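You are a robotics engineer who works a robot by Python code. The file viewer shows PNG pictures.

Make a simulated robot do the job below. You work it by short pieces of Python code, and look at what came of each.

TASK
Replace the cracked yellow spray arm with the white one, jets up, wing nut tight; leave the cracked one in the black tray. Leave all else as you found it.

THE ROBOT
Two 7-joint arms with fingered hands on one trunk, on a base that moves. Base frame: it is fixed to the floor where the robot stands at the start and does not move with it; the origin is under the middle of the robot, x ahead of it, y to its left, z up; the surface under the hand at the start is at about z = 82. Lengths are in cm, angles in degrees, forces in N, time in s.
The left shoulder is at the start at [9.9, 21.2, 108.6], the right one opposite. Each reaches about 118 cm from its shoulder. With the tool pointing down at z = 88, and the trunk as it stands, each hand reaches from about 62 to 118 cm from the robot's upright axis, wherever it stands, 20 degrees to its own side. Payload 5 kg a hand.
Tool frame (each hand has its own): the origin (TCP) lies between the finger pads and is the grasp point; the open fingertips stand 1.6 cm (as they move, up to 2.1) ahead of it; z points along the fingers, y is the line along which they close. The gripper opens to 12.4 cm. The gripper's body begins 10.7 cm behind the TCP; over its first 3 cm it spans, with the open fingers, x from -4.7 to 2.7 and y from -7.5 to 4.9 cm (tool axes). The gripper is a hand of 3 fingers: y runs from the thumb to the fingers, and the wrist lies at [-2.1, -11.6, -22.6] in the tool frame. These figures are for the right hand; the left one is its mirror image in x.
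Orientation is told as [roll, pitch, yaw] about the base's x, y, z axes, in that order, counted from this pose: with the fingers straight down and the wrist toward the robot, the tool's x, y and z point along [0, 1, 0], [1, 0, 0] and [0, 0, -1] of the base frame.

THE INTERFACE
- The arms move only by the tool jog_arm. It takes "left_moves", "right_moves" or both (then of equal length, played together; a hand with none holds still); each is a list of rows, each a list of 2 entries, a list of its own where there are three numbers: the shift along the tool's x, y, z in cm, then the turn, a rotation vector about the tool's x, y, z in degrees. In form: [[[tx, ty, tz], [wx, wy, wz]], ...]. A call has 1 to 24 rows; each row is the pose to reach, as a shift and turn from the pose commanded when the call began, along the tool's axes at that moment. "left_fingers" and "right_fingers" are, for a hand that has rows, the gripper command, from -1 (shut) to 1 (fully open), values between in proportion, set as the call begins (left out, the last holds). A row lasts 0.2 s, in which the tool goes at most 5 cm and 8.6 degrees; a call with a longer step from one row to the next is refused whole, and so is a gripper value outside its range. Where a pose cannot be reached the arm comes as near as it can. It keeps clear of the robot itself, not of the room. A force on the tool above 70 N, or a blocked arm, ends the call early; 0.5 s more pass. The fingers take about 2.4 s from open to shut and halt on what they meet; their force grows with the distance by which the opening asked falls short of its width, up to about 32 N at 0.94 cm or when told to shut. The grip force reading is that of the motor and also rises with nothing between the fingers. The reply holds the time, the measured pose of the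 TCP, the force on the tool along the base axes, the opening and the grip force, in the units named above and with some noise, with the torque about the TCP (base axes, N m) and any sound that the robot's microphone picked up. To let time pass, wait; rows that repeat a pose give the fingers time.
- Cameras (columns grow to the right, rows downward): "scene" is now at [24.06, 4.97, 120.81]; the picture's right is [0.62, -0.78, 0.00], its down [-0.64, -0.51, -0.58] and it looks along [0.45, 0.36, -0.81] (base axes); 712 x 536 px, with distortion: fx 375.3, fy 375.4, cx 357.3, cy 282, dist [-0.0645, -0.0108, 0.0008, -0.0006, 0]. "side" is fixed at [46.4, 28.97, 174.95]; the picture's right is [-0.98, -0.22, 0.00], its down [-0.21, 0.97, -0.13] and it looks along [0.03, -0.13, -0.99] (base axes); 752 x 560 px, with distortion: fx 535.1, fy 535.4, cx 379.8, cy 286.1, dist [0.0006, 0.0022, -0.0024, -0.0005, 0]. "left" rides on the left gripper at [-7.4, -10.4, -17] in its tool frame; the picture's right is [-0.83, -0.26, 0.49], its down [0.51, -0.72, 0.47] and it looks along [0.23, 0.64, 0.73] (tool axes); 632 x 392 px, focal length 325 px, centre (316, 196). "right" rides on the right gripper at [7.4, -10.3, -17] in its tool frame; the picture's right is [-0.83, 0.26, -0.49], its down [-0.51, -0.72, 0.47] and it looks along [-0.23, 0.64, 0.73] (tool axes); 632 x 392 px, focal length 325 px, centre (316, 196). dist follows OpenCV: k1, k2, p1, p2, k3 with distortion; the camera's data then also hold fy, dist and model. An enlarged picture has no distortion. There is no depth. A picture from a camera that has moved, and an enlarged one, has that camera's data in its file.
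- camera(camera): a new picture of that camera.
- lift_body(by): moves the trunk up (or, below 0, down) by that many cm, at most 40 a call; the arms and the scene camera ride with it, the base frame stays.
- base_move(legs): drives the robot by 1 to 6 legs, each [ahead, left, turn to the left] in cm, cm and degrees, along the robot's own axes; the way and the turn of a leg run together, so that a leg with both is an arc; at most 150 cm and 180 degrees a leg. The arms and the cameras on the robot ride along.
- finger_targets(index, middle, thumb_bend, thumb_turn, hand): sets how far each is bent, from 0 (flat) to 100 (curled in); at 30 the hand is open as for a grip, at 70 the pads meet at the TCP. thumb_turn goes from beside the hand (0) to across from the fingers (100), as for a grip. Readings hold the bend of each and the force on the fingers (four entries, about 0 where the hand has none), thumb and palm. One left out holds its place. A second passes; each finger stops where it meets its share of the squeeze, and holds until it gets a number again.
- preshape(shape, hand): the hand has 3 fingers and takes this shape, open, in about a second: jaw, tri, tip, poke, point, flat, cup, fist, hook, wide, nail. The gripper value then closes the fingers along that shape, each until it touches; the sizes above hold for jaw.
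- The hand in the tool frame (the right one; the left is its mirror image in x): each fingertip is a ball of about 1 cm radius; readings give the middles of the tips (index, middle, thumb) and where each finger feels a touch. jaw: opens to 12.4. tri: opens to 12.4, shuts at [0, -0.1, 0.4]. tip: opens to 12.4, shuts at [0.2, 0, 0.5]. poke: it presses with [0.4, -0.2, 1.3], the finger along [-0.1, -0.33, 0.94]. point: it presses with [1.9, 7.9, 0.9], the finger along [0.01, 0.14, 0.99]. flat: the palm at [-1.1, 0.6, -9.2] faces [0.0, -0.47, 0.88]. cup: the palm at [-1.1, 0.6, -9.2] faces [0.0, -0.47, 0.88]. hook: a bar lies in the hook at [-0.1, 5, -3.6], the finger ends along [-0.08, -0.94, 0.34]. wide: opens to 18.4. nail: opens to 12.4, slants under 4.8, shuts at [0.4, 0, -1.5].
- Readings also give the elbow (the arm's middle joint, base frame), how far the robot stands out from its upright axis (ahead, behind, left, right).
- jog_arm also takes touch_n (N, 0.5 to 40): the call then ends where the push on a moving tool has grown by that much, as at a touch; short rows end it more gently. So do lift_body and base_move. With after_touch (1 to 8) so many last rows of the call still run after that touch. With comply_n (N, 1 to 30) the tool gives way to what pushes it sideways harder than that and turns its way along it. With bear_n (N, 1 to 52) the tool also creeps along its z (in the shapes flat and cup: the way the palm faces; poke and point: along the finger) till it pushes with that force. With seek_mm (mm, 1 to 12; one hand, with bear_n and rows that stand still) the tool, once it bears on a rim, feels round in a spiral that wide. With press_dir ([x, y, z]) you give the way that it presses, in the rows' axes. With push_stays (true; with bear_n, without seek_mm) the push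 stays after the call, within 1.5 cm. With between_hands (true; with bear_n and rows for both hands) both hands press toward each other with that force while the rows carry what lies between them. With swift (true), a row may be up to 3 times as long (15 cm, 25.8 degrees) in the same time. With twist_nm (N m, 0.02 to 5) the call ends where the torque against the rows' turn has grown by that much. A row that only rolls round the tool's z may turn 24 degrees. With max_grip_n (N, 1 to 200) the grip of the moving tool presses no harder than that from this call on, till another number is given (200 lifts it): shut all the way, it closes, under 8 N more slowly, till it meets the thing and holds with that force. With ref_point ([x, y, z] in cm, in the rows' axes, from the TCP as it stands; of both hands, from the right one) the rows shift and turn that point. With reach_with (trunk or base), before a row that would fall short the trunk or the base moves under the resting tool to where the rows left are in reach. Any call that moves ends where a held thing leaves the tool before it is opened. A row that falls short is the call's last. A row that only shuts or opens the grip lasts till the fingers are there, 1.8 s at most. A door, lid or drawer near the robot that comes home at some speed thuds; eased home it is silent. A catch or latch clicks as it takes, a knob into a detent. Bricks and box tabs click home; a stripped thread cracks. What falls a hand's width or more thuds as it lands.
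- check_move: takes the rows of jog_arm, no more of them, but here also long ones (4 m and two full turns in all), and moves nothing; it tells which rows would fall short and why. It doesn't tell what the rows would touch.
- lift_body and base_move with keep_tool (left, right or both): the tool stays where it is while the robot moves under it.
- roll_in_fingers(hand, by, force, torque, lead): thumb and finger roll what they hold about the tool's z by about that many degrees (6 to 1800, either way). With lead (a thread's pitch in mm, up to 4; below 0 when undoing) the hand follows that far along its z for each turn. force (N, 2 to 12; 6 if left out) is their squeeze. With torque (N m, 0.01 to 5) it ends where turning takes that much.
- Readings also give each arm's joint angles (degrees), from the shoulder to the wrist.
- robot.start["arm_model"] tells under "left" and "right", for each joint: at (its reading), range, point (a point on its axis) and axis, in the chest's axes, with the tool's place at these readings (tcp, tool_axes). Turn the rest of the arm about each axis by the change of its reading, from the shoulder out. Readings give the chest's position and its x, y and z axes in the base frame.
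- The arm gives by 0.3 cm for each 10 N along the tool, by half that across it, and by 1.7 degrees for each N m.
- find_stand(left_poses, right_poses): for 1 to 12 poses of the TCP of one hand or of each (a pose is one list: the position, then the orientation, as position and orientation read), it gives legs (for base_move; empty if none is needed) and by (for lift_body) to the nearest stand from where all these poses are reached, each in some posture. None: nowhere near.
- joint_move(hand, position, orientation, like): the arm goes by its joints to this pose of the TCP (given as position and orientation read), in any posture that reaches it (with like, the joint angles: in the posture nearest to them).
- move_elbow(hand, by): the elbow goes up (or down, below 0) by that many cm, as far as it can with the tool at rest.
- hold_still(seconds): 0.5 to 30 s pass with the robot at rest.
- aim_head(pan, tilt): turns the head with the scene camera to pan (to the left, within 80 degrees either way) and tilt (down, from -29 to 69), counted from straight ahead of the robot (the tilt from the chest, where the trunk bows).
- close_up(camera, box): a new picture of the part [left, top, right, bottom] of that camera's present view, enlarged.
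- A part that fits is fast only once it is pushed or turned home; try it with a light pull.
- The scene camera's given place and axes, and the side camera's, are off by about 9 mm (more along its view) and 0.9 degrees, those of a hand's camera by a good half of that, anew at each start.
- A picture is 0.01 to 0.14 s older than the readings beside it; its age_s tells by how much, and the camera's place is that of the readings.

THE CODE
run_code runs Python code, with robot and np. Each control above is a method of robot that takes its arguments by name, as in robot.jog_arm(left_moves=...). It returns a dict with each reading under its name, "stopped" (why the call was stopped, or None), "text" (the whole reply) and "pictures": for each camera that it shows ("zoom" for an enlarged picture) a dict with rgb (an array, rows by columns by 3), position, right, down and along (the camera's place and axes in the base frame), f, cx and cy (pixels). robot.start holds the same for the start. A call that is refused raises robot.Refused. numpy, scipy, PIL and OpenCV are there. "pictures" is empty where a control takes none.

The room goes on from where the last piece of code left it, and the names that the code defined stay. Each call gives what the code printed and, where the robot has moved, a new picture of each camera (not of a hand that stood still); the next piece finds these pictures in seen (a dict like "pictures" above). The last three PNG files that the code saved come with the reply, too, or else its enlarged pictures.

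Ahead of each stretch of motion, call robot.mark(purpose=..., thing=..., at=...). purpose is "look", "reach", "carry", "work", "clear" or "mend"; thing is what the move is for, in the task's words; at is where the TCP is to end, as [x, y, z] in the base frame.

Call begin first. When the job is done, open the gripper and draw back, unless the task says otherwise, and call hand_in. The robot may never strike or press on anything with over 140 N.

Request:
begin()

```text
The code runs in /workdir/runs/start0.
time: 0.0
left_position: [49.73, 46.88, 111.73]
left_orientation: [0.1, 0.0, -0.1]
left_wrist_force: [0.2, -0.1, 0.0]
left_wrist_torque: [0.06, -0.03, 0.0]
left_opening: 12.36
left_gripper_force: 0.1
left_shape: jaw
left_bend: [30.0, 30.0, 30.0, 97.0]
left_finger forces: [0.1, 0.1, 0.0, 0.0, 0.0, 0.0]
left_fingertips: [[-0.88, 7.16, 0.34], [1.59, 7.23, 0.5], [-0.01, -7.23, 0.19]]
left_joint angles: [36.9, 81.5, 45.5, 127.5, 90.0, -101.3, 31.9]
left_elbow: [12.34, 69.15, 103.99]
right_position: [64.59, -3.43, 110.28]
right_orientation: [0.1, 0.0, 0.0]
right_wrist_force: [0.1, -0.4, 0.7]
right_wrist_torque: [-0.02, 0.03, 0.03]
right_opening: 12.35
right_gripper_force: 0.0
right_shape: jaw
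right_bend: [30.0, 30.0, 30.0, 97.0]
right_finger forces: [0.0, 0.0, 0.0, 0.0, 0.0, 0.0]
right_fingertips: [[0.88, 7.09, 0.43], [-1.65, 7.22, 0.51], [-0.05, -7.21, 0.22]]
right_joint angles: [125.8, 31.6, -55.6, 120.9, 67.4, -115.2, 74.5]
right_elbow: [52.45, -43.73, 110.5]
trunk travel left (down, up): [-27.5, 28.8]
robot x, y, heading: [-0.08, 0.21, 0.3]
stands out: [74.0, 29.7, 77.3, 52.8]
chest position: [8.29, 0.03, 109.79]
chest axes: [[0.8074, 0.0, -0.59], [0.0, 1.0, 0.0], [0.59, 0.0, 0.8074]]
head pan, tilt: [38.4, 54.5]
at 0 s; pictures: scene, right, left, side
```

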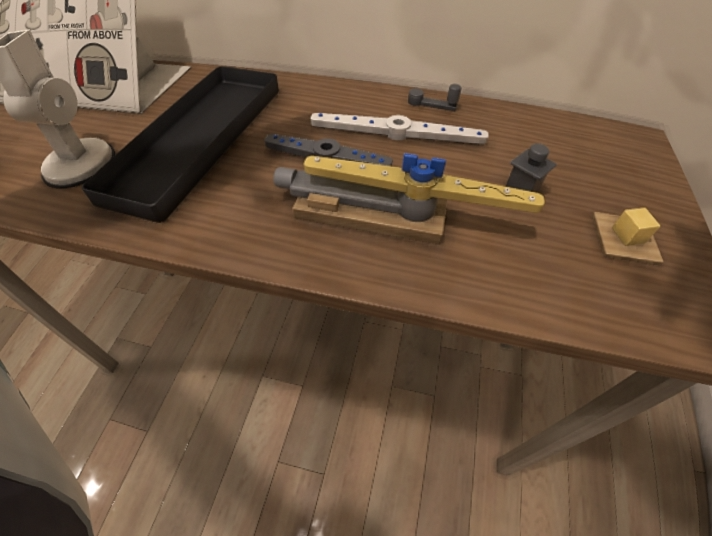

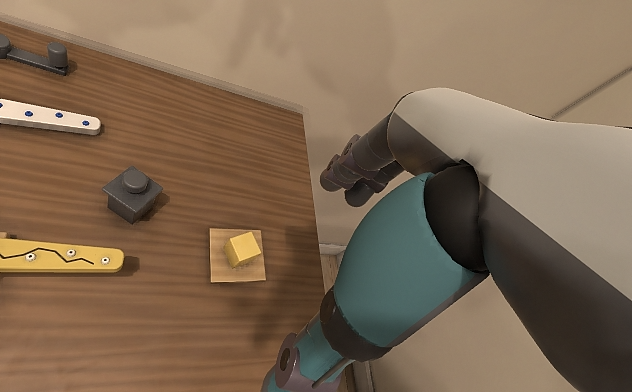

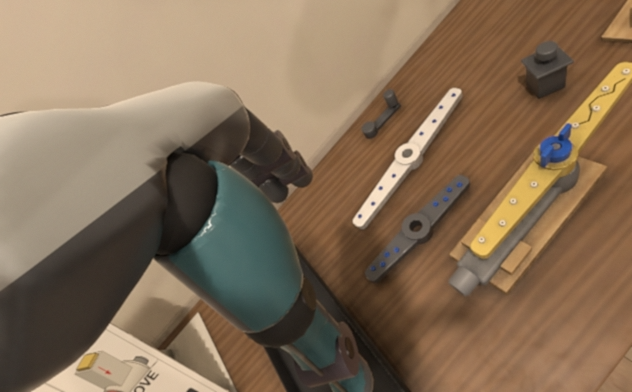

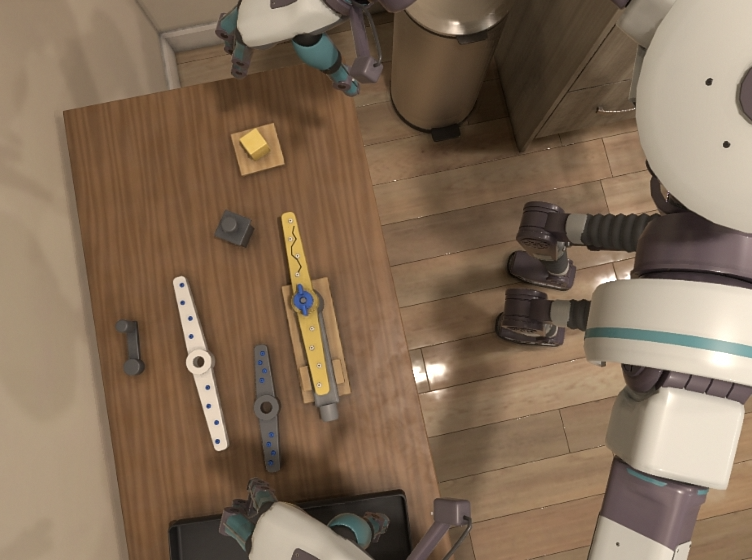

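```python
import json
print(robot.start.keys())
for k,v in robot.start['pictures'].items():
    print(k,{a:(b if a!='rgb' else b.shape) for a,b in v.items()})
print(robot.start['arm_model'])
z1=robot.close_up(camera='scene',box=[360,130,500,235])
z2=robot.close_up(camera='side',box=[250,250,360,332])
z3=robot.close_up(camera='left',box=[490,100,620,200])
print(z1['pictures']['zoom']['rgb'].shape)
print(z1['text'])
```

```text
dict_keys(['stopped', 'text', 'time', 'left_position', 'left_orientation', 'left_wrist_force', 'left_wrist_torque', 'left_opening', 'left_gripper_force', 'left_shape', 'left_bend', 'left_finger forces', 'left_fingertips', 'left_joint angles', 'left_elbow', 'right_position', 'right_orientation', 'right_wrist_force', 'right_wrist_torque', 'right_opening', 'right_gripper_force', 'right_shape', 'right_bend', 'right_finger forces', 'right_fingertips', 'right_joint angles', 'right_elbow', 'trunk travel left (down, up)', 'robot x, y, heading', 'stands out', 'chest position', 'chest axes', 'head pan, tilt', 'pictures', 'arm_model'])
scene {'position': array([ 24.06,   4.97, 120.81]), 'right': array([ 0.6209, -0.7839,  0.    ]), 'down': array([-0.6383, -0.5056, -0.5804]), 'along': array([ 0.4549,  0.3604, -0.8143]), 'f': 375.3, 'cx': 357.3, 'cy': 282.0, 'fy': 375.4, 'dist': array([-0.0645, -0.0108,  0.0008, -0.0006,  0.    ]), 'model': 'radial', 'age_s': 0.049, 'rgb': (536, 712, 3)}
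right {'position': array([ 54.08,   3.87, 127.35]), 'right': array([ 0.2604, -0.831 ,  0.4915]), 'down': array([-0.7226, -0.5053, -0.4716]), 'along': array([ 0.6403, -0.2324, -0.7321]), 'f': 325.4, 'cx': 316.0, 'cy': 196.0, 'age_s': 0.036, 'rgb': (392, 632, 3)}
left {'position': array([ 39.33,  39.45, 128.66]), 'right': array([-0.2618, -0.8302, -0.4922]), 'down': array([-0.7209,  0.5073, -0.4721]), 'along': array([ 0.6416,  0.2311, -0.7313]), 'f': 325.4, 'cx': 316.0, 'cy': 196.0, 'age_s': 0.033, 'rgb': (392, 632, 3)}
side {'position': array([ 46.4 ,  28.97, 174.95]), 'right': array([-0.9765, -0.2156,  0.    ]), 'down': array([-0.2138,  0.9682, -0.1297]), 'along': array([ 0.028 , -0.1266, -0.9916]), 'f': 535.1, 'cx': 379.8, 'cy': 286.1, 'fy': 535.4, 'dist': array([ 0.0006,  0.0022, -0.0024, -0.0005,  0.    ]), 'model': 'radial', 'age_s': 0.06, 'rgb': (560, 752, 3)}
{'left': {'at': [36.91, 81.46, 45.54, 127.55, 89.98, -101.3, 31.93], 'range': [[-66.0, 170.0], [-23.0, 147.0], [-147.0, 147.0], [2.0, 144.0], [-164.0, 164.0], [-115.0, 115.0], [-172.0, 172.0]], 'point': [[2.0, 12.79, 0.0], [2.0, 21.17, 0.0], [3.28, 35.37, -1.71], [6.76, 68.86, -2.15], [8.07, 64.58, 11.73], [9.68, 49.01, 37.35], [14.94, 49.01, 35.76]], 'axis': [[0.0, -1.0, 0.0], [0.7996, 0.0, 0.6006], [-0.0892, -0.9889, 0.1188], [0.9867, -0.1041, -0.1252], [-0.0536, 0.5186, -0.8533], [-0.1534, -0.8487, -0.5062], [-0.9571, 0.0001, 0.2898]], 'slides': [False, False, False, False, False, False, False], 'tcp': [32.33, 46.87, 25.98], 'tool_axes': [[0.0001, 1.0, 0.0001], [0.8074, -0.0001, 0.59], [0.59, 0.0, -0.8074]]}, 'right': {'at': [125.76, 31.64, -55.61, 120.87, 67.4, -115.16, 74.51], 'range': [[-66.0, 170.0], [-23.0, 147.0], [-147.0, 147.0], [2.0, 144.0], [-164.0, 164.0], [-115.0, 115.0], [-172.0, 172.0]], 'point':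 [[2.0, -12.8, 0.0], [2.0, -21.17, 0.0], [11.91, -28.7, 7.14], [35.12, -43.75, 26.36], [32.54, -31.74, 34.22], [22.44, -5.55, 44.89], [27.71, -5.55, 43.29]], 'axis': [[0.0, -1.0, 0.0], [0.5844, 0.0, -0.8114], [0.6908, -0.5246, 0.4976], [-0.7227, -0.4808, 0.4965], [-0.3363, 0.8722, 0.3552], [0.2797, -0.2676, 0.922], [0.9569, -0.0003, -0.2904]], 'slides': [False, False, False, False, False, False, False], 'tcp': [45.09, -3.42, 33.5], 'tool_axes': [[0.0005, 1.0, 0.0005], [0.8078, -0.0007, 0.5895], [0.5895, 0.0001, -0.8078]]}}
(539, 712, 3)
4.96 times; it has an f, cx and cy of its own
at 0 s; pictures: 002_zoom.png, 003_zoom.png, 004_zoom.png
```

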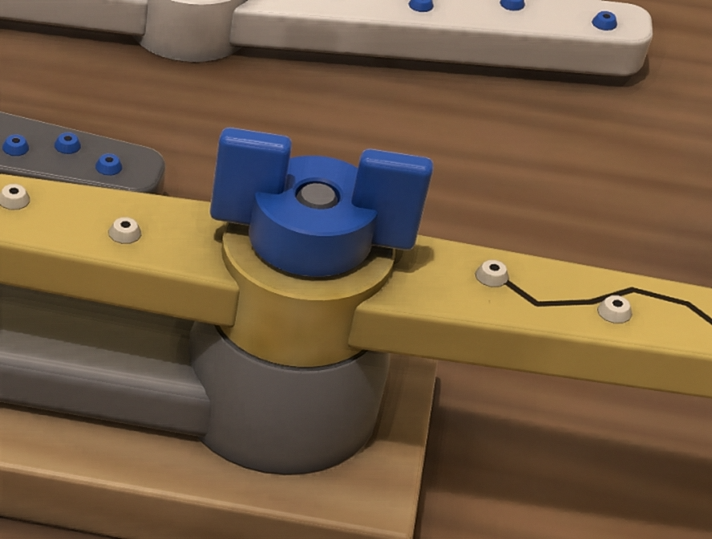

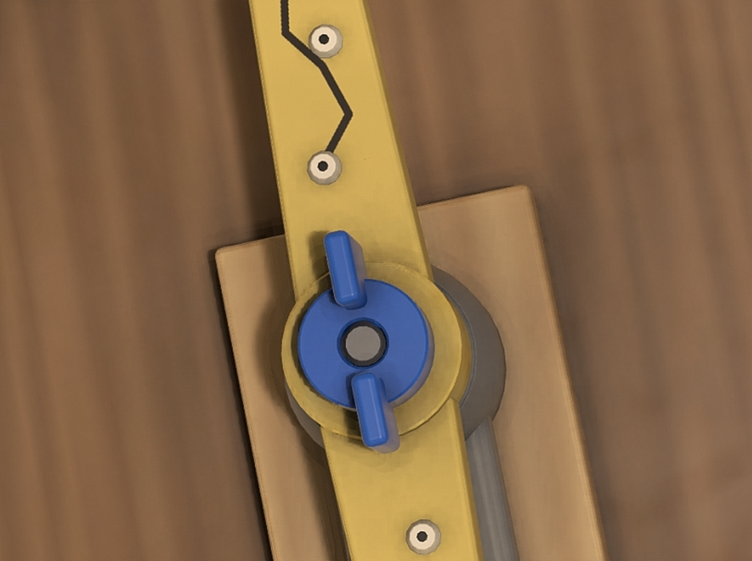

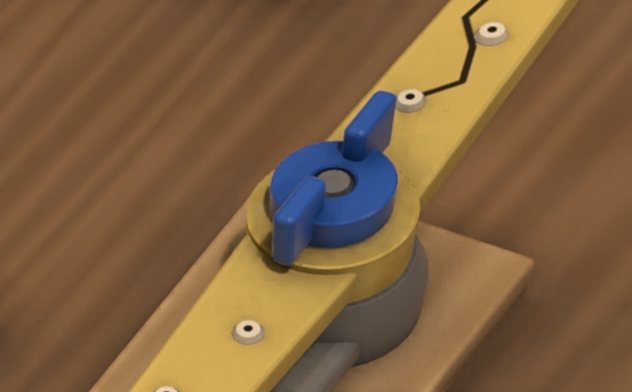

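```python
zA=robot.close_up(camera='scene',box=[295,70,505,170])
zB=robot.close_up(camera='side',box=[100,265,360,485])
zC=robot.close_up(camera='scene',box=[0,0,300,225])
```

```text
at 0 s; pictures: 005_zoom.png, 006_zoom.png, 007_zoom.png
```

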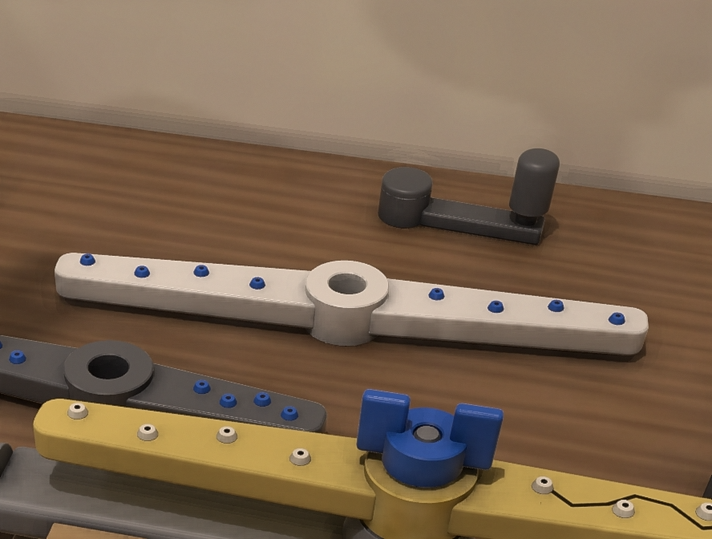

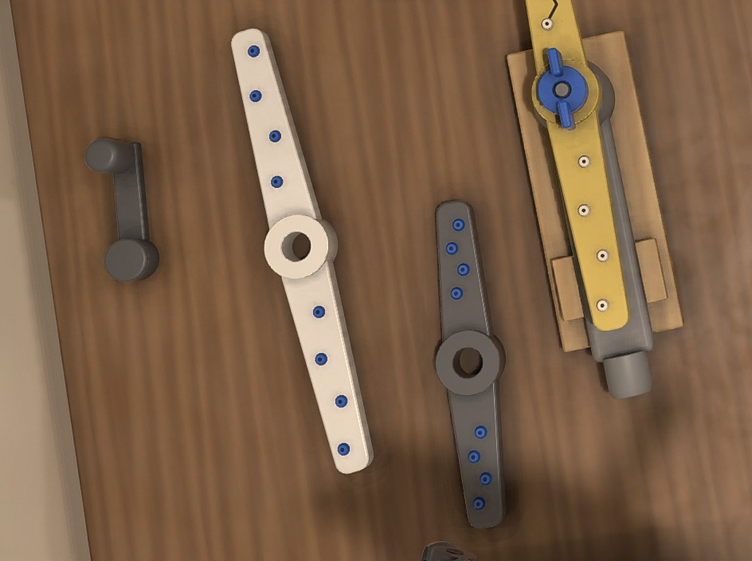

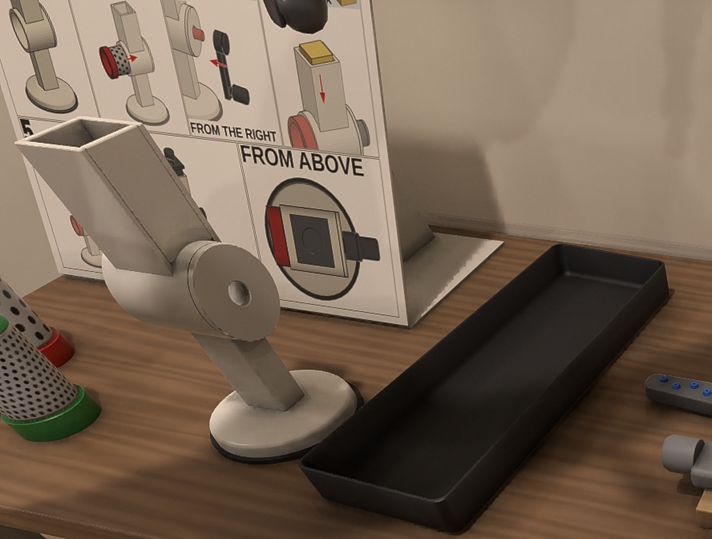

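```python
import cv2
from PIL import Image, ImageDraw
from scipy.spatial.transform import Rotation as Rot
def ray(p,u,v):
    f=p['f']; fy=p.get('fy',f)
    if 'dist' in p and p['dist'] is not None:
        K=np.array([[f,0,p['cx']],[0,fy,p['cy']],[0,0,1.]])
        xy=cv2.undistortPoints(np.array([[[u,v]]],float),K,np.array(p['dist'],float))[0,0]
    else: xy=np.array([(u-p['cx'])/f,(v-p['cy'])/fy])
    d=xy[0]*np.array(p['right'])+xy[1]*np.array(p['down'])+np.array(p['along'])
    return np.array(p['position'],float),d/np.linalg.norm(d)
def onz(p,u,v,z):
    o,d=ray(p,u,v); return o+d*(z-o[2])/d[2]
def proj(p,X):
    X=np.array(X,float)-p['position']
    c=np.array([X@p['right'],X@p['down'],X@p['along']])
    x,y=c[0]/c[2],c[1]/c[2]
    if 'dist' in p and p['dist'] is not None:
        k1,k2,p1,p2,k3=p['dist']; r2=x*x+y*y; s=1+k1*r2+k2*r2*r2+k3*r2**3
        x,y=x*s+2*p1*x*y+p2*(r2+2*x*x), y*s+p1*(r2+2*y*y)+2*p2*x*y
    return np.array([p['f']*x+p['cx'],p.get('fy',p['f'])*y+p['cy']])
def tri(obs):
    A=np.zeros((3,3));b=np.zeros(3);R=[]
    for p,u,v in obs:
        o,d=ray(p,u,v);M=np.eye(3)-np.outer(d,d);A+=M;b+=M@o;R.append((M,o))
    X=np.linalg.solve(A,b)
    return X,[round(float(np.linalg.norm(M@(X-o))),2) for M,o in R]
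P=lambda r:r['pictures']['zoom']
Z1,Z2,Z3,ZA,ZB,ZC=map(P,(z1,z2,z3,zA,zB,zC))
print(tri([(Z1,317,194),(Z2,363,343),(Z3,334,182)]))
print(tri([(Z1,494,267),(Z2,323,166),(Z3,410,97)]))
zD=robot.close_up(camera='left',box=[335,75,485,235]);ZD=P(zD)
zE=robot.close_up(camera='right',box=[0,20,280,300]);ZE=P(zE)
zF=robot.close_up(camera='left',box=[430,40,632,300]);ZF=P(zF)
```

```text
(array([59.96646512, 22.80476838, 91.02978572]), [0.06, 0.28, 0.24])
(array([62.21819134, 18.73280031, 89.31915719]), [0.15, 0.31, 0.2])
at 0 s; pictures: 008_zoom.png, 009_zoom.png, 010_zoom.png
```

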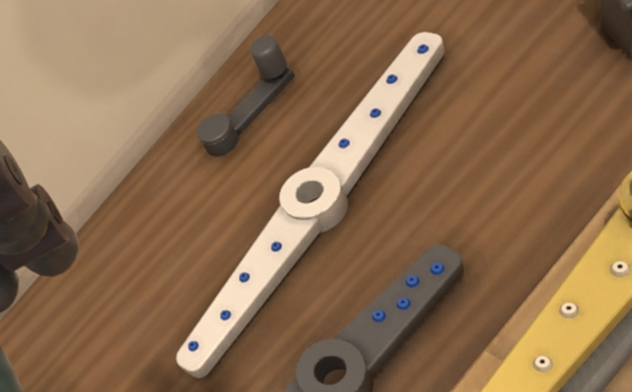

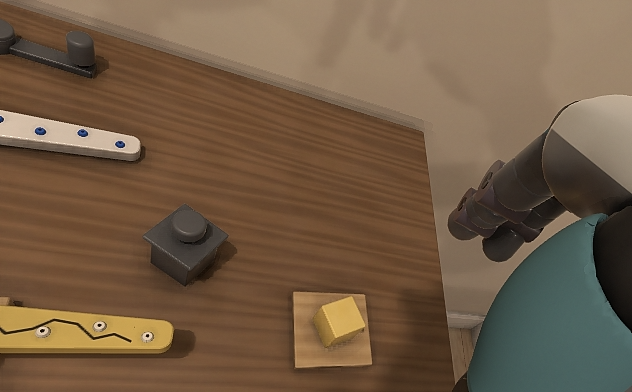

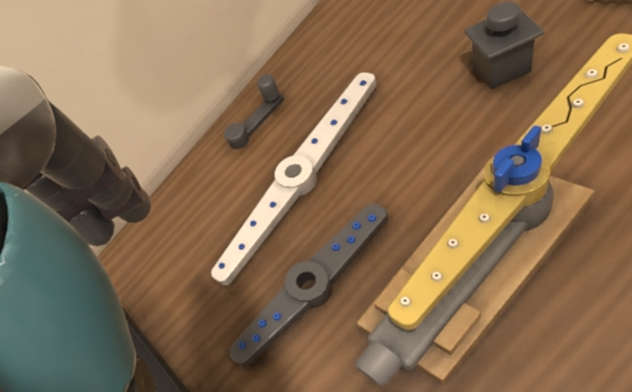

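```python
ZG=P(robot.close_up(camera='scene',box=[420,130,680,290]))
ZH=P(robot.close_up(camera='side',box=[190,105,370,305]))
ZI=P(robot.close_up(camera='side',box=[150,440,450,560]))
```

```text
at 0 s; pictures: 011_zoom.png, 012_zoom.png, 013_zoom.png
```

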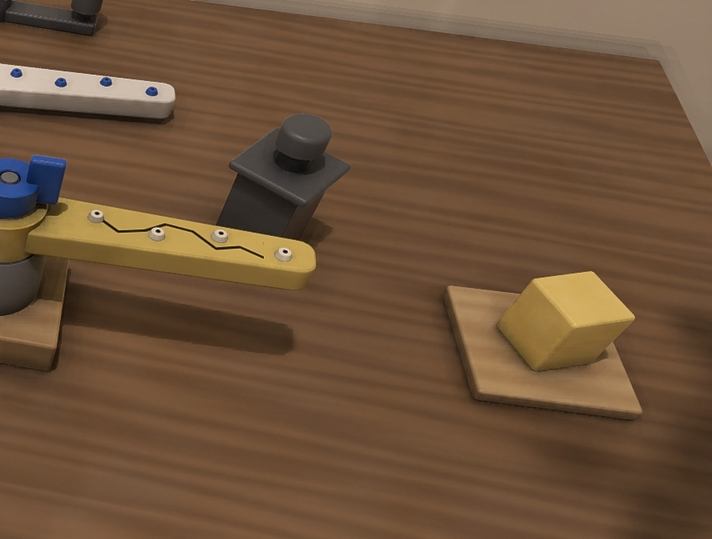

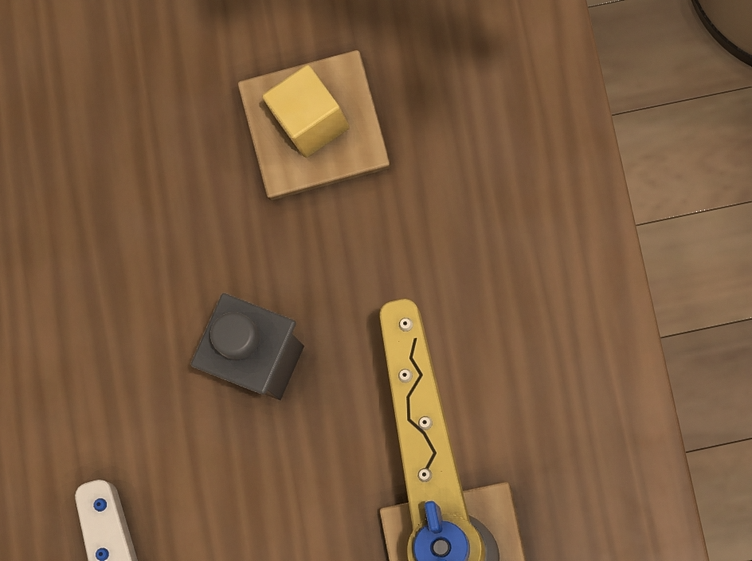

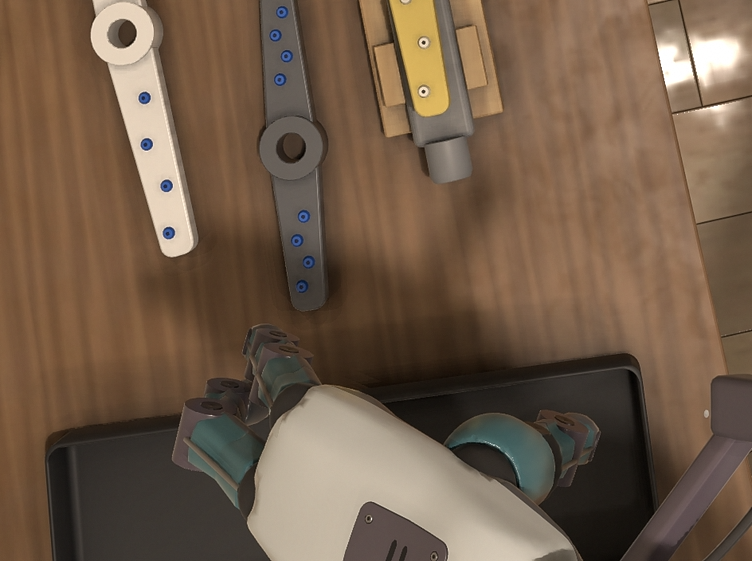

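```python
from scipy.optimize import least_squares
S0=robot.start['pictures']
OBS=[]  # (cam, pic, name, u, v)
def add(cam,pic,names,uv):
    for n,q in zip(names,uv):
        if q is not None: OBS.append((cam,pic,n,q[0],q[1]))
W=['w%d'%i for i in range(8)];Y=['y%d'%i for i in range(8)]
add('scene',ZA,W,[(87,258),(142,269),(201,268),(257,280),(436,292),(496,304),(556,303),(617,316)])
add('side',ZB,W,[(343,449),(341,401),(321,359),(318,312),(276,182),(274,136),(255,96),(253,51)])
add('left',ZD,W,[(193,346),(225,314),(244,277),(276,246),(344,143),(375,112),(392,78),(423,48)])
add('right',ZE,W[5:],[(40,130),(82,132),(120,143)])
add('scene',ZA,Y[:4],[(77,408),(147,430),(226,432),(300,454)])
add('scene',ZG,Y[4:],[(96,214),(157,232),(220,234),(285,252)])
add('side',ZB,Y[:4],[(602,305),(602,255),(583,210),(584,161)])
add('side',ZH,Y[4:],[(424,474),(424,422),(404,375),(405,323)])
add('left',ZF,Y,[(405,300),(437,275),(453,242),(485,216),(547,127),(578,101),(592,71),(623,46)])
add('right',ZE,Y[5:],[(43,331),(100,325),(148,336)])
add('scene',Z1,['stud'],[(317,194)]);add('side',Z2,['stud'],[(363,343)]);add('left',Z3,['stud'],[(334,182)])
add('scene',ZA,['whub','ghub'],[(347,283),(108,366)]);add('side',ZB,['whub','ghub'],[(296,246),(467,362)]);add('left',ZD,['whub','ghub'],[(310,191),(330,369)])
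B=['b0','b1','b2','b3']
add('scene',ZG,B,[(447,287),None,(641,411),(475,394)])
add('side',ZH,B,[(268,198),(238,82),(358,51),(389,165)])
add('right',ZE,B,[(293,293),(365,294),(372,364),(295,366)])
add('scene',ZG,['corner'],[(661,60)]);add('side',S0['side'],['corner'],[(63.5,111)]);add('right',ZE,['corner'],[(424,131)])
add('scene',ZG,['p0','p1'],[(230,165),(350,167)]);add('side',ZH,['p0','p1'],[(190,366),(294,321)]);add('right',ZE,['p0','p1'],[(144,237),(228,236)]);add('left',ZF,['p0','p1'],[(465,33),(542,34)])
add('scene',ZC,['t_near_r','t_far_r'],[(447,501),(664,262)]);add('side',ZI,['t_near_r','t_far_r'],[(634,356),(48,435)])
def corr(p,x):
    q=dict(p);R=Rot.from_rotvec(np.radians(x[3:6])).as_matrix()
    q['position']=np.array(p['position'])+x[:3]
    for k in('right','down','along'):q[k]=R@np.array(p[k])
    return q
cams=['scene','side','left','right'];sig={'scene':(.55,.55),'side':(.55,.55),'left':(.3,.3),'right':(.3,.3)}
names=sorted({o[2] for o in OBS})
X0=np.array([tri([(o[1],o[3],o[4]) for o in OBS if o[2]==n])[0] for n in names])
def res(x):
    r=[]
    C={c:x[6*i:6*i+6] for i,c in enumerate(cams)};X=x[24:].reshape(-1,3)
    for c,p,n,u,v in OBS:
        s=4 if n[0] in 't' else 1.2
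        r+=list((proj(corr(p,C[c]),X[names.index(n)])-[u,v])/s)
    for c in cams:r+=list(C[c][:3]/sig[c][0])+list(C[c][3:]/sig[c][1])
    return np.array(r)
sol=least_squares(res,np.r_[np.zeros(24),X0.ravel()],loss='soft_l1')
CC={c:sol.x[6*i:6*i+6] for i,c in enumerate(cams)};PT=dict(zip(names,sol.x[24:].reshape(-1,3)))
np.set_printoptions(precision=2,suppress=True,linewidth=150)
print(CC)
for n in names:print(n,PT[n])
r=res(sol.x);print(np.sqrt(np.mean(r**2)),np.abs(r).max())
```

```text
{'scene': array([ 1.59,  1.2 , -1.64, -0.37, -0.38, -0.25]), 'side': array([-0.  , -0.58, -0.31,  0.07,  0.17,  0.09]), 'left': array([-0.45,  0.17,  0.41, -0.14,  0.02,  0.4 ]), 'right': array([ 0.1 , -0.22, -0.  , -0.02,  0.08, -0.46])}
b0 [76.86  2.92 83.01]
b1 [80.5  -3.9  83.42]
b2 [73.65 -7.65 83.19]
b3 [70.02 -0.79 82.81]
corner [111.41  -1.87  82.45]
ghub [62.65 40.79 84.58]
p0 [75.59 16.19 85.74]
p1 [73.53 10.35 89.48]
stud [59.76 22.63 91.15]
t_far_r [72.81 61.17 86.16]
t_near_r [37.89 48.46 86.  ]
w0 [69.13 47.87 84.38]
w1 [70.04 44.95 84.46]
w2 [71.97 42.66 84.47]
w3 [72.91 39.8  84.45]
w4 [77.8  32.23 84.39]
w5 [78.74 29.33 84.42]
w6 [80.63 27.02 84.46]
w7 [81.57 24.14 84.44]
whub [75.37 35.97 84.61]
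y0 [54.49 34.95 89.58]
y1 [55.17 31.99 89.56]
y2 [56.95 29.56 89.57]
y3 [57.61 26.58 89.61]
y4 [61.91 18.67 89.61]
y5 [62.63 15.72 89.58]
y6 [64.41 13.28 89.59]
y7 [65.1  10.32 89.6 ]
4.65037811206098 27.023034801143194
at 0 s; pictures: none, as the robot has not moved
```

```python
def bundle(OBS):
    names=sorted({o[2] for o in OBS})
    X0=np.array([tri([(o[1],o[3],o[4]) for o in OBS if o[2]==n])[0] for n in names])
    def res(x):
        r=[]
        C={c:x[6*i:6*i+6] for i,c in enumerate(cams)};X=x[24:].reshape(-1,3)
        for c,p,n,u,v in OBS:
            s=4 if n[0] in 'tbc' else 1.5
            r+=list((proj(corr(p,C[c]),X[names.index(n)])-[u,v])/s)
        for c in cams:r+=list(C[c][:3]/sig[c][0])+list(C[c][3:]/sig[c][1])
        return np.array(r)
    sol=least_squares(res,np.r_[np.zeros(24),X0.ravel()])
    r=res(sol.x)
    for i,o in enumerate(OBS):
        if np.abs(r[2*i:2*i+2]).max()>1.5:print('res',o[0],o[2],r[2*i:2*i+2])
    print('rms',np.sqrt(np.mean(r**2)))
    return {c:sol.x[6*i:6*i+6] for i,c in enumerate(cams)},dict(zip(names,sol.x[24:].reshape(-1,3)))
OBS=[o for o in OBS if o[2] not in('p0','p1')]
CC,PT=bundle(OBS)
print(CC)
for n in PT:print(n,PT[n])
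```

```text
rms 0.430083570317105
{'scene': array([ 1.36,  0.96, -1.36, -0.  , -0.07, -0.47]), 'side': array([ 0.02, -0.14, -0.08, -0.25,  0.28,  0.08]), 'left': array([-0.44,  0.07,  0.39, -0.05,  0.07,  0.29]), 'right': array([ 0.03, -0.32,  0.03, -0.17,  0.04, -0.27])}
b0 [76.95  2.69 82.64]
b1 [80.36 -4.   83.72]
b2 [73.8  -8.02 82.67]
b3 [70.1  -1.06 82.39]
corner [112.05  -2.23  81.78]
ghub [62.47 40.72 84.8 ]
stud [59.67 22.58 91.15]
t_far_r [72.5  60.97 86.61]
t_near_r [37.72 48.34 86.5 ]
w0 [68.93 47.75 84.65]
w1 [69.85 44.85 84.68]
w2 [71.8  42.57 84.65]
w3 [72.76 39.71 84.59]
w4 [77.71 32.15 84.4 ]
w5 [78.66 29.24 84.39]
w6 [80.57 26.92 84.4 ]
w7 [81.53 24.04 84.34]
whub [75.24 35.89 84.69]
y0 [54.34 34.92 89.76]
y1 [55.03 31.97 89.7 ]
y2 [56.83 29.53 89.67]
y3 [57.5  26.54 89.67]
y4 [61.84 18.59 89.55]
y5 [62.58 15.62 89.47]
y6 [64.37 13.16 89.46]
y7 [65.07 10.18 89.43]
at 0 s; pictures: none, as the robot has not moved
```

```python
def bundle(OBS,groups=(W,Y),cams=cams,extra=None):
    names=sorted({o[2] for o in OBS})
    X0=np.array([tri([(o[1],o[3],o[4]) for o in OBS if o[2]==n])[0] for n in names])
    nc=6*len(cams)
    def res(x):
        r=[]
        C={c:x[6*i:6*i+6] for i,c in enumerate(cams)};X=x[nc:].reshape(-1,3)
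        for c,p,n,u,v in OBS:
            s=4 if n[0] in 'tbc' else 1.5
            r+=list((proj(corr(p,C[c]),X[names.index(n)])-[u,v])/s)
        for c in cams:
            a=S0[c]['along'];d=C[c][:3];da=d@a
            r+=list((d-da*a)/sig[c][0])+[da/(2*sig[c][0])]+list(C[c][3:]/sig[c][1])
        for g in groups:
            z=np.array([X[names.index(n)][2] for n in g]);r+=list((z-z.mean())/0.03)
        return np.array(r)
    sol=least_squares(res,np.r_[np.zeros(nc),X0.ravel()])
    r=res(sol.x)
    print('rms',np.sqrt(np.mean(r**2)))
    return {c:sol.x[6*i:6*i+6] for i,c in enumerate(cams)},dict(zip(names,sol.x[nc:].reshape(-1,3)))
CC,PT=bundle(OBS)
print(CC)
for n in PT:print(n,PT[n])
c1,c2,c3=corr(Z1,CC['scene']),corr(Z2,CC['side']),corr(Z3,CC['left'])
print('wing tops: -y outer',tri([(c1,431,160),(c2,336,233),(c3,388,94)]))
print('wing tops: -y inner',tri([(c1,364,153),(c2,349,305),(c3,352,134)]))
print('wing tops: +y outer',tri([(c1,222,131),(c2,376,445),(c3,281,218)]))
print('wing tops: +y inner',tri([(c1,290,139),(c2,364,373),(c3,318,180)]))
zs=PT['stud'][2]
print('nut dia',onz(c2,298,343,zs)-onz(c2,428,343,zs))
print('hub dia',onz(c2,282,350,zs-1.3)-onz(c2,462,350,zs-1.3))
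print('stud dia',onz(c2,345,343,zs)-onz(c2,381,343,zs))
print('nut hole',onz(c2,338,343,zs)-onz(c2,388,343,zs))
cb=corr(ZB,CC['side'])
print('white hub',onz(cb,264,246,84.6)-onz(cb,328,246,84.6),'hole',onz(cb,281,246,84.6)-onz(cb,311,246,84.6))
cc=corr(ZC,CC['scene'])
for q in [(300,465),(447,501),(664,262),(556,245)]:print('tray',onz(cc,*q,86.3))
for q in [(457,531),(666,303),(330,497)]:print('tray foot',onz(cc,*q,82.2))
print('grinder',onz(cc,286,410,83.5),onz(cc,240,293,93))
```

```text
rms 0.31831024859980106
{'scene': array([ 1.53,  1.15, -1.74, -0.24, -0.47, -0.27]), 'side': array([ 0.02, -0.43, -0.47, -0.06,  0.23,  0.05]), 'left': array([-0.44,  0.07,  0.36, -0.1 ,  0.02,  0.31]), 'right': array([ 0.03, -0.21, -0.04, -0.09,  0.03, -0.25])}
b0 [76.71  2.93 83.1 ]
b1 [80.16 -3.75 83.97]
b2 [73.54 -7.62 83.23]
b3 [69.93 -0.78 82.86]
corner [111.15  -1.81  82.6 ]
ghub [62.53 40.68 84.74]
stud [59.66 22.59 91.21]
t_far_r [72.55 60.93 86.45]
t_near_r [37.87 48.34 86.12]
w0 [68.96 47.7  84.61]
w1 [69.9  44.82 84.62]
w2 [71.82 42.54 84.62]
w3 [72.75 39.68 84.62]
w4 [77.57 32.13 84.61]
w5 [78.51 29.25 84.61]
w6 [80.43 26.96 84.62]
w7 [81.34 24.08 84.62]
whub [75.18 35.87 84.79]
y0 [54.42 34.89 89.66]
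y1 [55.08 31.93 89.66]
y2 [56.87 29.5  89.66]
y3 [57.54 26.54 89.66]
y4 [61.82 18.64 89.66]
y5 [62.52 15.7  89.66]
y6 [64.3  13.26 89.66]
y7 [64.99 10.31 89.66]
wing tops: -y outer (array([60.63, 20.41, 92.55]), [0.08, 0.01, 0.09])
wing tops: -y inner (array([60.02, 21.86, 92.47]), [0.1, 0.08, 0.02])
wing tops: +y outer (array([58.67, 24.84, 92.52]), [0.03, 0.05, 0.02])
wing tops: +y inner (array([59.27, 23.37, 92.55]), [0.08, 0.02, 0.09])
nut dia [2.9  0.64 0.  ]
hub dia [4.08 0.91 0.  ]
stud dia [0.8  0.18 0.  ]
nut hole [1.12 0.25 0.  ]
white hub [4.08 0.9  0.  ] hole [1.91 0.42 0.  ]
tray [33.32 59.89 86.3 ]
tray [37.8  48.11 86.3 ]
tray [72.34 61.48 86.3 ]
tray [67.82 72.9  86.3 ]
tray foot [37.83 49.88 82.2 ]
tray foot [71.89 61.71 82.2 ]
tray foot [33.79 61.03 82.2 ]
grinder [36.91 72.39 83.5 ] [39.03 71.56 93.  ]
at 0 s; pictures: none, as the robot has not moved
```

```python
for n,q in dict(card_br=(410,326),card_bl=(63,275),foot=(503,241)).items():print(n,onz(cc,*q,82.4))
print('grinder base',onz(cc,286,417,82.8))
for z in (95,100,105,110):print(z,'chute',[onz(cc,*q,z) for q in [(16,143),(80,153),(142,124),(82,117)]],'card edge',onz(cc,372,0,z))
for z in (90,93,96,99):print(z,'head',onz(cc,240,293,z))
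def Rtool(o):
    return Rot.from_euler('xyz',o,degrees=True).as_matrix()@np.array([[0,1,0],[1,0,0],[0,0,-1.]]).T
last=robot.start
def rel(hand,pos,ori,frm=None):
    p0,o0=frm if frm is not None else (last[hand+'_position'],last[hand+'_orientation'])
    R0=Rtool(o0);R1=Rtool(ori)
    return [list(map(float,R0.T@(np.array(pos)-p0))),list(map(float,np.degrees(Rot.from_matrix(R0.T@R1).as_rotvec())))]
st=PT['stud']
for hand in('right','left'):
  for yaw in(-156,-110,-66,-20,24,70,114,160,204):
    r=robot.find_stand(**{hand+'_poses':[[st[0],st[1],91.5,0,0,yaw]]})
    print(hand,yaw,r['text'][:200].replace('\n',' | '))
```

```text
card_br [52.1  78.32 82.4 ]
card_bl [ 34.26 116.95  82.4 ]
foot [69.57 86.47 82.4 ]
grinder base [36.63 72.72 82.8 ]
95 chute [array([ 38.12, 110.25,  95.  ]), array([ 40.91, 103.06,  95.  ]), array([ 47.57, 106.61,  95.  ]), array([ 44.65, 113.16,  95.  ])] card edge [ 88.26 133.65  95.  ]
100 chute [array([ 35.52,  88.61, 100.  ]), array([ 37.73,  82.92, 100.  ]), array([ 43.  ,  85.73, 100.  ]), array([ 40.69,  90.92, 100.  ])] card edge [ 75.24 107.16 100.  ]
105 chute [array([ 32.92,  66.98, 105.  ]), array([ 34.54,  62.78, 105.  ]), array([ 38.44,  64.86, 105.  ]), array([ 36.73,  68.69, 105.  ])] card edge [ 62.22  80.67 105.  ]
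110 chute [array([ 30.31,  45.35, 110.  ]), array([ 31.36,  42.64, 110.  ]), array([ 33.87,  43.98, 110.  ]), array([ 32.77,  46.45, 110.  ])] card edge [ 49.2   54.17 110.  ]
90 head [40.58 79.09 90.  ]
93 head [39.03 71.56 93.  ]
96 head [37.49 64.03 96.  ]
99 head [35.94 56.5  99.  ]
right -156 legs: [[7.5, 0.0, 0.0]] | by: 0.0
right -110 legs: [[7.5, 0.0, 0.0]] | by: 0.0
right -66 legs: [] | by: 0.0
right -20 legs: [] | by: 0.0
right 24 legs: [] | by: 0.0
right 70 legs: [] | by: 0.0
right 114 legs: [] | by: 0.0
right 160 legs: [] | by: 0.0
right 204 legs: [[7.5, 0.0, 0.0]] | by: 0.0
left -156 legs: [] | by: 0.0
left -110 legs: [] | by: 0.0
left -66 legs: [] | by: 0.0
left -20 legs: [] | by: 0.0
left 24 legs: [] | by: 0.0
left 70 legs: [] | by: 0.0
left 114 legs: [] | by: 0.0
left 160 legs: [] | by: 0.0
left 204 legs: [] | by: 0.0
at 0 s; pictures: scene, side
```

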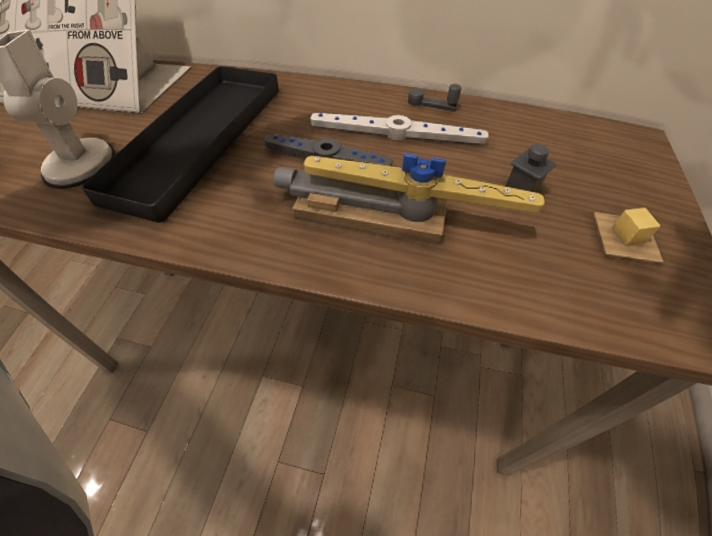

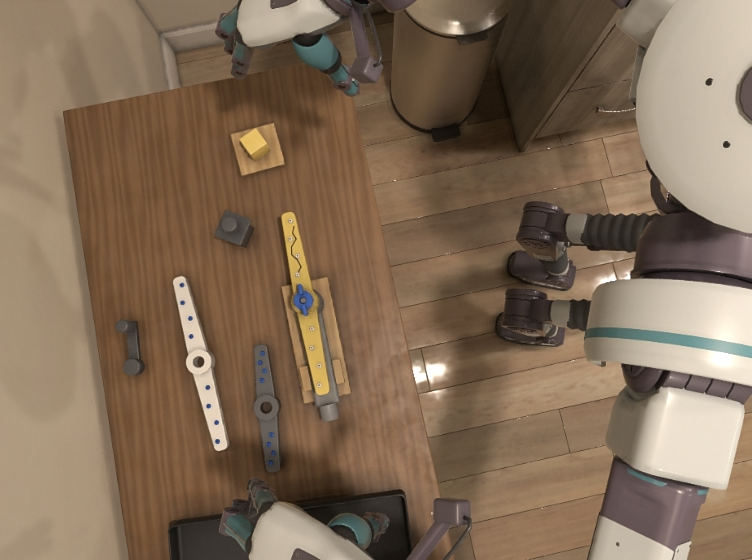

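```python
def cm(hand,poses):
    rows=[rel(hand,p[:3],p[3:]) for p in poses]
    try:
        r=robot.check_move(**{hand+'_moves':rows});return r['text']
    except robot.Refused as e:return 'REF '+str(e)
s=[st[0],st[1]]
print('R up',cm('right',[s+[100,0,0,24],s+[91.5,0,0,24]]+[s+[91.5,0,0,y] for y in range(44,225,20)]))
print('R dn',cm('right',[s+[100,0,0,24],s+[91.5,0,0,24]]+[s+[91.5,0,0,y] for y in range(4,-170,-20)]))
print('L up',cm('left',[s+[100,0,0,0],s+[91.5,0,0,0]]+[s+[91.5,0,0,y] for y in range(24,225,20)]))
print('L dn',cm('left',[s+[100,0,0,0],s+[91.5,0,0,0]]+[s+[91.5,0,0,y] for y in range(-16,-220,-20)]))
print('L tray',cm('left',[s+[100,0,0,24],s+[89,0,0,24],s+[100,0,0,24],[55,45,100,0,0,-30],[53,60.6,100,0,0,-69],[53,60.6,84,0,0,-69],[53,60.6,100,0,0,-69],[75,36,95,0,0,29],[75,36,84,0,0,29]]))
print('R tray',cm('right',[s+[100,0,0,24],s+[89,0,0,24],s+[100,0,0,24],[55,45,100,0,0,70],[53,60.6,100,0,0,111],[53,60.6,84,0,0,111],[53,60.6,100,0,0,111],[75,36,95,0,0,29],[75,36,84,0,0,29]]))
```

```text
R up right hand would fall short: row 10, 11, 12 (row 10: the arm would meet the robot's body; short by 0.0 cm and 77.0 degrees; another posture of the arm reaches the last pose; with reach_with the robot looks for a place from which the rows are in reach)
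right fingertips at the last pose, as now bent (base frame): [[55.0, 17.0, 91.0], [53.2, 18.7, 90.9], [64.7, 27.6, 91.2]]
R dn right hand would fall short: row 9, 10, 11 (row 9: the arm would meet the robot's body; short by 0.0 cm and 16.0 degrees; another posture of the arm reaches the last pose; with reach_with the robot looks for a place from which the rows are in reach)
right fingertips at the last pose, as now bent (base frame): [[53.4, 18.9, 91.0], [52.3, 21.1, 90.9], [66.1, 25.5, 91.2]]
L up left hand would fall short: row 8, 9, 10, 11 (row 8: joint 2, 7 at its end (1 is at the shoulder); short by 0.1 cm and 18.0 degrees; another posture of the arm reaches the last pose; with reach_with the robot looks for a place from which the rows are in reach)
left fingertips at the last pose, as now bent (base frame): [[54.0, 18.3, 91.1], [55.6, 16.4, 91.0], [64.8, 27.6, 91.3]]
L dn left hand would fall short: row 12, 13 (row 12: joint 2, 7 at its end (1 is at the shoulder); short by 0.1 cm and 58.0 degrees; another posture of the arm reaches the last pose; with reach_with the robot looks for a place from which the rows are in reach)
left fingertips at the last pose, as now bent (base frame): [[54.5, 27.5, 91.1], [52.9, 25.5, 91.0], [65.5, 18.3, 91.3]]
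L tray every row is in reach
left fingertips at the last pose, as now bent (base frame): [[81.6, 38.7, 83.6], [80.5, 40.9, 83.5], [68.7, 32.5, 83.8]]
R tray right hand would fall short: row 5, 6, 7, 8 (row 5: the arm would meet the other arm; short by 10.6 cm and 28.0 degrees; another posture of the arm reaches the last pose; with reach_with the robot looks for a place from which the rows are in reach)
right fingertips at the last pose, as now bent (base frame): [[80.6, 40.2, 83.5], [81.9, 38.0, 83.4], [68.6, 32.5, 83.7]]
at 0 s; pictures: scene, side
```

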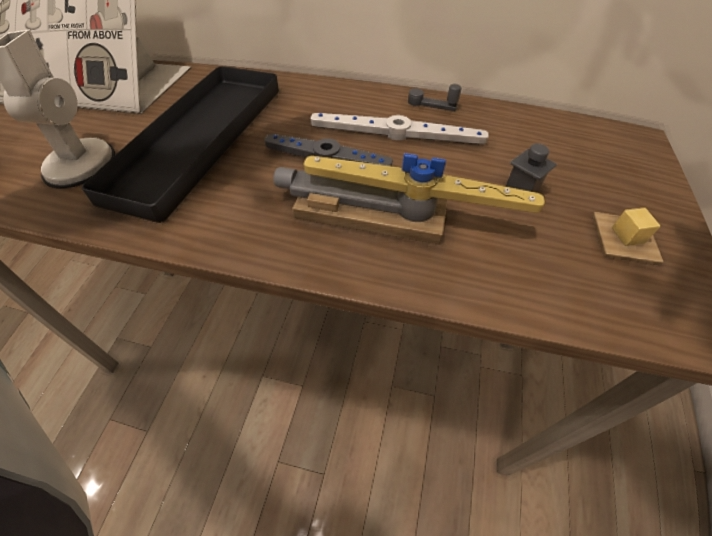

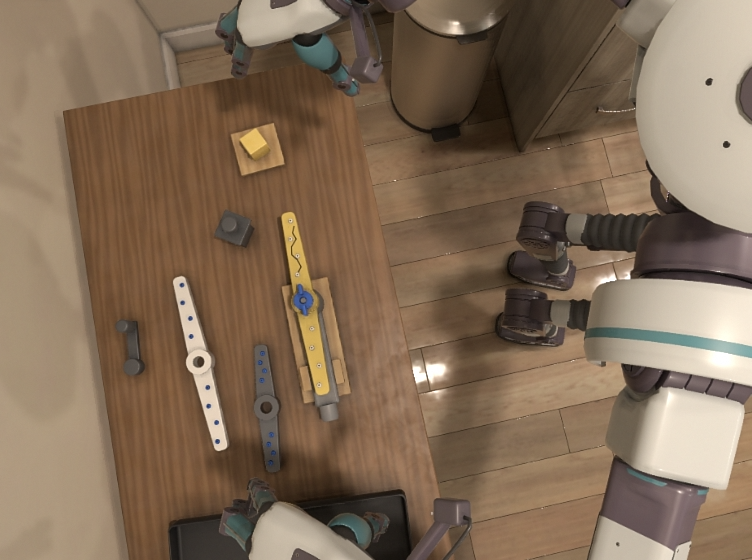

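```python
from scipy.interpolate import PchipInterpolator
CMD={h:np.r_[robot.start[h+'_position'],0,0,0.] for h in('left','right')}
LOG=[]
def show(r,hands=('right',)):
    print('t',r['time'],'stopped',r['stopped'])
    for h in hands:
        print(h,'pos',r[h+'_position'],'ori',r[h+'_orientation'],'F',r[h+'_wrist_force'],'T',r[h+'_wrist_torque'],'open',r[h+'_opening'],'gf',r[h+'_gripper_force'])
        print('   ff',r[h+'_finger forces'],'tips',r[h+'_fingertips'],'q',r[h+'_joint angles'],'elbow',r[h+'_elbow'])
    for l in r['text'].split('\n'):
        k=l.split(':')[0]
        if k not in r or 'touch' in k or 'sound' in k or 'mean' in k:print('  >',l)
def plan(hand,wps,v=4.0,w=8.0,n=None,ease=True):
    Pn=np.array([CMD[hand]]+[list(p) for p in wps],float)
    d=np.maximum(np.linalg.norm(np.diff(Pn[:,:3],axis=0),axis=1)/v,np.linalg.norm(np.diff(Pn[:,3:],axis=0),axis=1)/w)
    s=np.r_[0,np.cumsum(np.maximum(d,1e-3))];f=PchipInterpolator(s,Pn) if len(Pn)>2 else (lambda t:Pn[0]+np.outer(t/s[-1],Pn[1]-Pn[0]))
    ss=np.linspace(0,s[-1],400);Q=f(ss)
    c=np.r_[0,np.cumsum(np.maximum(np.maximum(np.linalg.norm(np.diff(Q[:,:3],axis=0),axis=1)/v,np.linalg.norm(np.diff(Q[:,3:],axis=0),axis=1)/w),1e-9))]
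    N=n or max(1,int(np.ceil(c[-1]+(1 if ease and c[-1]>1.5 else 0))))
    st_=np.ones(N)
    if ease and N>2:st_[0]=st_[-1]=.5
    t=np.cumsum(st_)/st_.sum()*c[-1]
    return f(np.interp(t,c,ss))
def rows_of(hand,Q):return [rel(hand,q[:3],q[3:],(CMD[hand][:3],CMD[hand][3:])) for q in Q]
def gv(op):return float(np.clip(op/6.2-1,-1,1))
def run(paths,fing={},quiet=False,**kw):
    global last
    a={}
    for h,Q in paths.items():
        a[h+'_moves']=rows_of(h,Q)
        if h in fing:a[h+'_fingers']=fing[h]
    r=robot.jog_arm(**a,**kw);last=r;LOG.append(r)
    for h,Q in paths.items():
        if r['stopped']:
            o=np.array(r[h+'_orientation'],float);o[2]+=360*np.round((Q[-1][5]-o[2])/360)
            CMD[h]=np.r_[r[h+'_position'],o]
        else:CMD[h]=np.array(Q[-1],float)
    if not quiet:show(r,tuple(paths))
    return r
def go(hand,wps,op=None,v=4.0,w=8.0,n=None,**kw):
    return run({hand:plan(hand,wps,v,w,n)},{} if op is None else {hand:gv(op)},**kw)
def tcp_for(c,yaw,off):
    # TCP so that the tool point off (x,y) lies over c
    return np.array(c[:2])-(Rtool([0,0,yaw])@np.array([off[0],off[1],0]))[:2]
OFFR=np.array([-0.3,0.0])
STUD=st.copy()
t=tcp_for(STUD,24,OFFR)
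robot.mark(purpose='reach',thing='wing nut',at=[t[0],t[1],91.5])
r=go('right',[[61,15,103,0,0,17],[t[0],t[1],97.5,0,0,24]],op=6.0)
print(r['text'])
```

```text
t 2.3 stopped None
right pos [59.35, 22.85, 97.48] ori [-0.2, 0.0, 24.1] F [0.2, 0.5, -0.1] T [-0.03, 0.01, 0.0] open 6.06 gf 0.0
   ff [0.0, 0.0, 0.1, 0.1, 0.0, 0.1] tips [[0.81, 3.97, 0.53], [-1.53, 3.99, 0.49], [-0.09, -4.0, 0.28]] q [130.1, 10.8, -78.8, 114.6, 62.1, -92.0, 77.1] elbow [57.36, -26.83, 112.56]
time: 2.3
left_position: [49.74, 46.89, 111.72]
left_orientation: [0.1, 0.0, -0.1]
left_wrist_force: [0.1, -0.5, 0.5]
left_wrist_torque: [0.01, 0.01, 0.02]
left_opening: 12.36
left_gripper_force: 0.1
left_shape: jaw
left_bend: [30.0, 30.0, 30.0, 97.0]
left_finger forces: [0.1, 0.0, 0.0, 0.1, 0.0, 0.1]
left_fingertips: [[-0.88, 7.16, 0.34], [1.59, 7.23, 0.5], [-0.01, -7.23, 0.19]]
left_joint angles: [37.0, 81.6, 45.6, 127.5, 90.1, -101.3, 31.9]
left_elbow: [12.34, 69.15, 103.99]
right_position: [59.35, 22.85, 97.48]
right_orientation: [-0.2, 0.0, 24.1]
right_wrist_force: [0.2, 0.5, -0.1]
right_wrist_torque: [-0.03, 0.01, 0.0]
right_opening: 6.06
right_gripper_force: 0.0
right_shape: jaw
right_bend: [51.0, 51.0, 50.0, 100.0]
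right_finger forces: [0.0, 0.0, 0.1, 0.1, 0.0, 0.1]
right_fingertips: [[0.81, 3.97, 0.53], [-1.53, 3.99, 0.49], [-0.09, -4.0, 0.28]]
right_joint angles: [130.1, 10.8, -78.8, 114.6, 62.1, -92.0, 77.1]
right_elbow: [57.36, -26.83, 112.56]
right joints allow a turn about the tool's z of: [120.0, -230.0]
trunk travel left (down, up): [-27.5, 28.8]
robot x, y, heading: [-0.08, 0.21, 0.3]
stands out: [68.1, 29.7, 77.3, 34.5]
chest position: [8.3, 0.04, 109.78]
chest axes: [[0.8068, -0.0001, -0.5909], [0.0001, 1.0, -0.0001], [0.5909, 0.0, 0.8068]]
head pan, tilt: [38.4, 54.5]
at 2 s; pictures: scene, right, side
```

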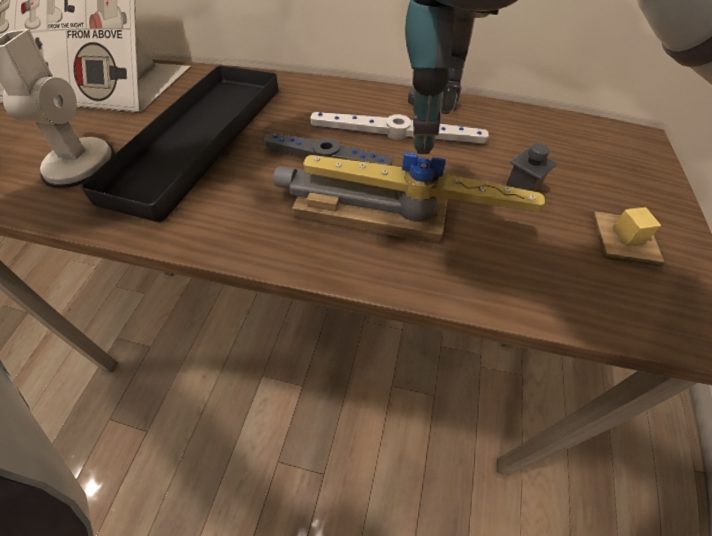

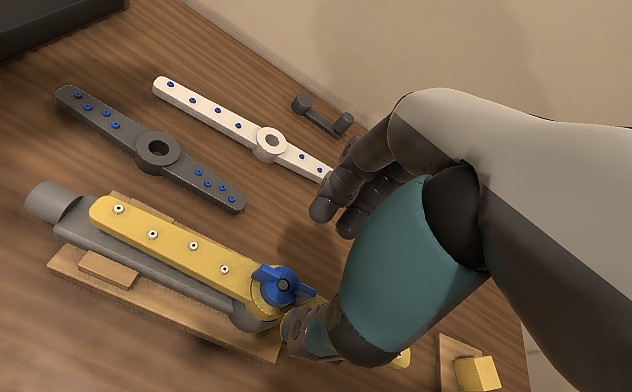

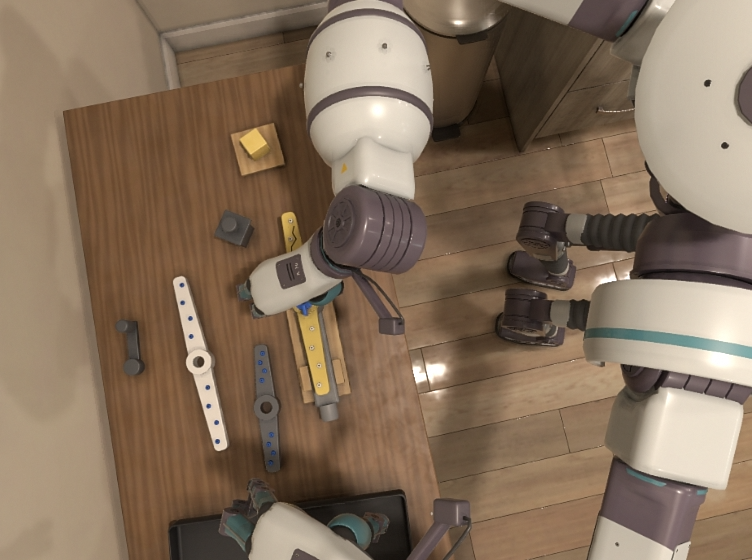

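```python
R1=seen['right'];r_R1=last
ZJ=P(robot.close_up(camera='right',box=[90,170,380,350]))
ZK=P(robot.close_up(camera='right',box=[40,60,360,260]))
ZL=P(robot.close_up(camera='left',box=[450,40,632,200]))
print(proj(corr(ZJ,CC['right']),STUD))
```

```text
[426.99 259.29]
at 2 s; pictures: 042_zoom.png, 043_zoom.png, 044_zoom.png
```

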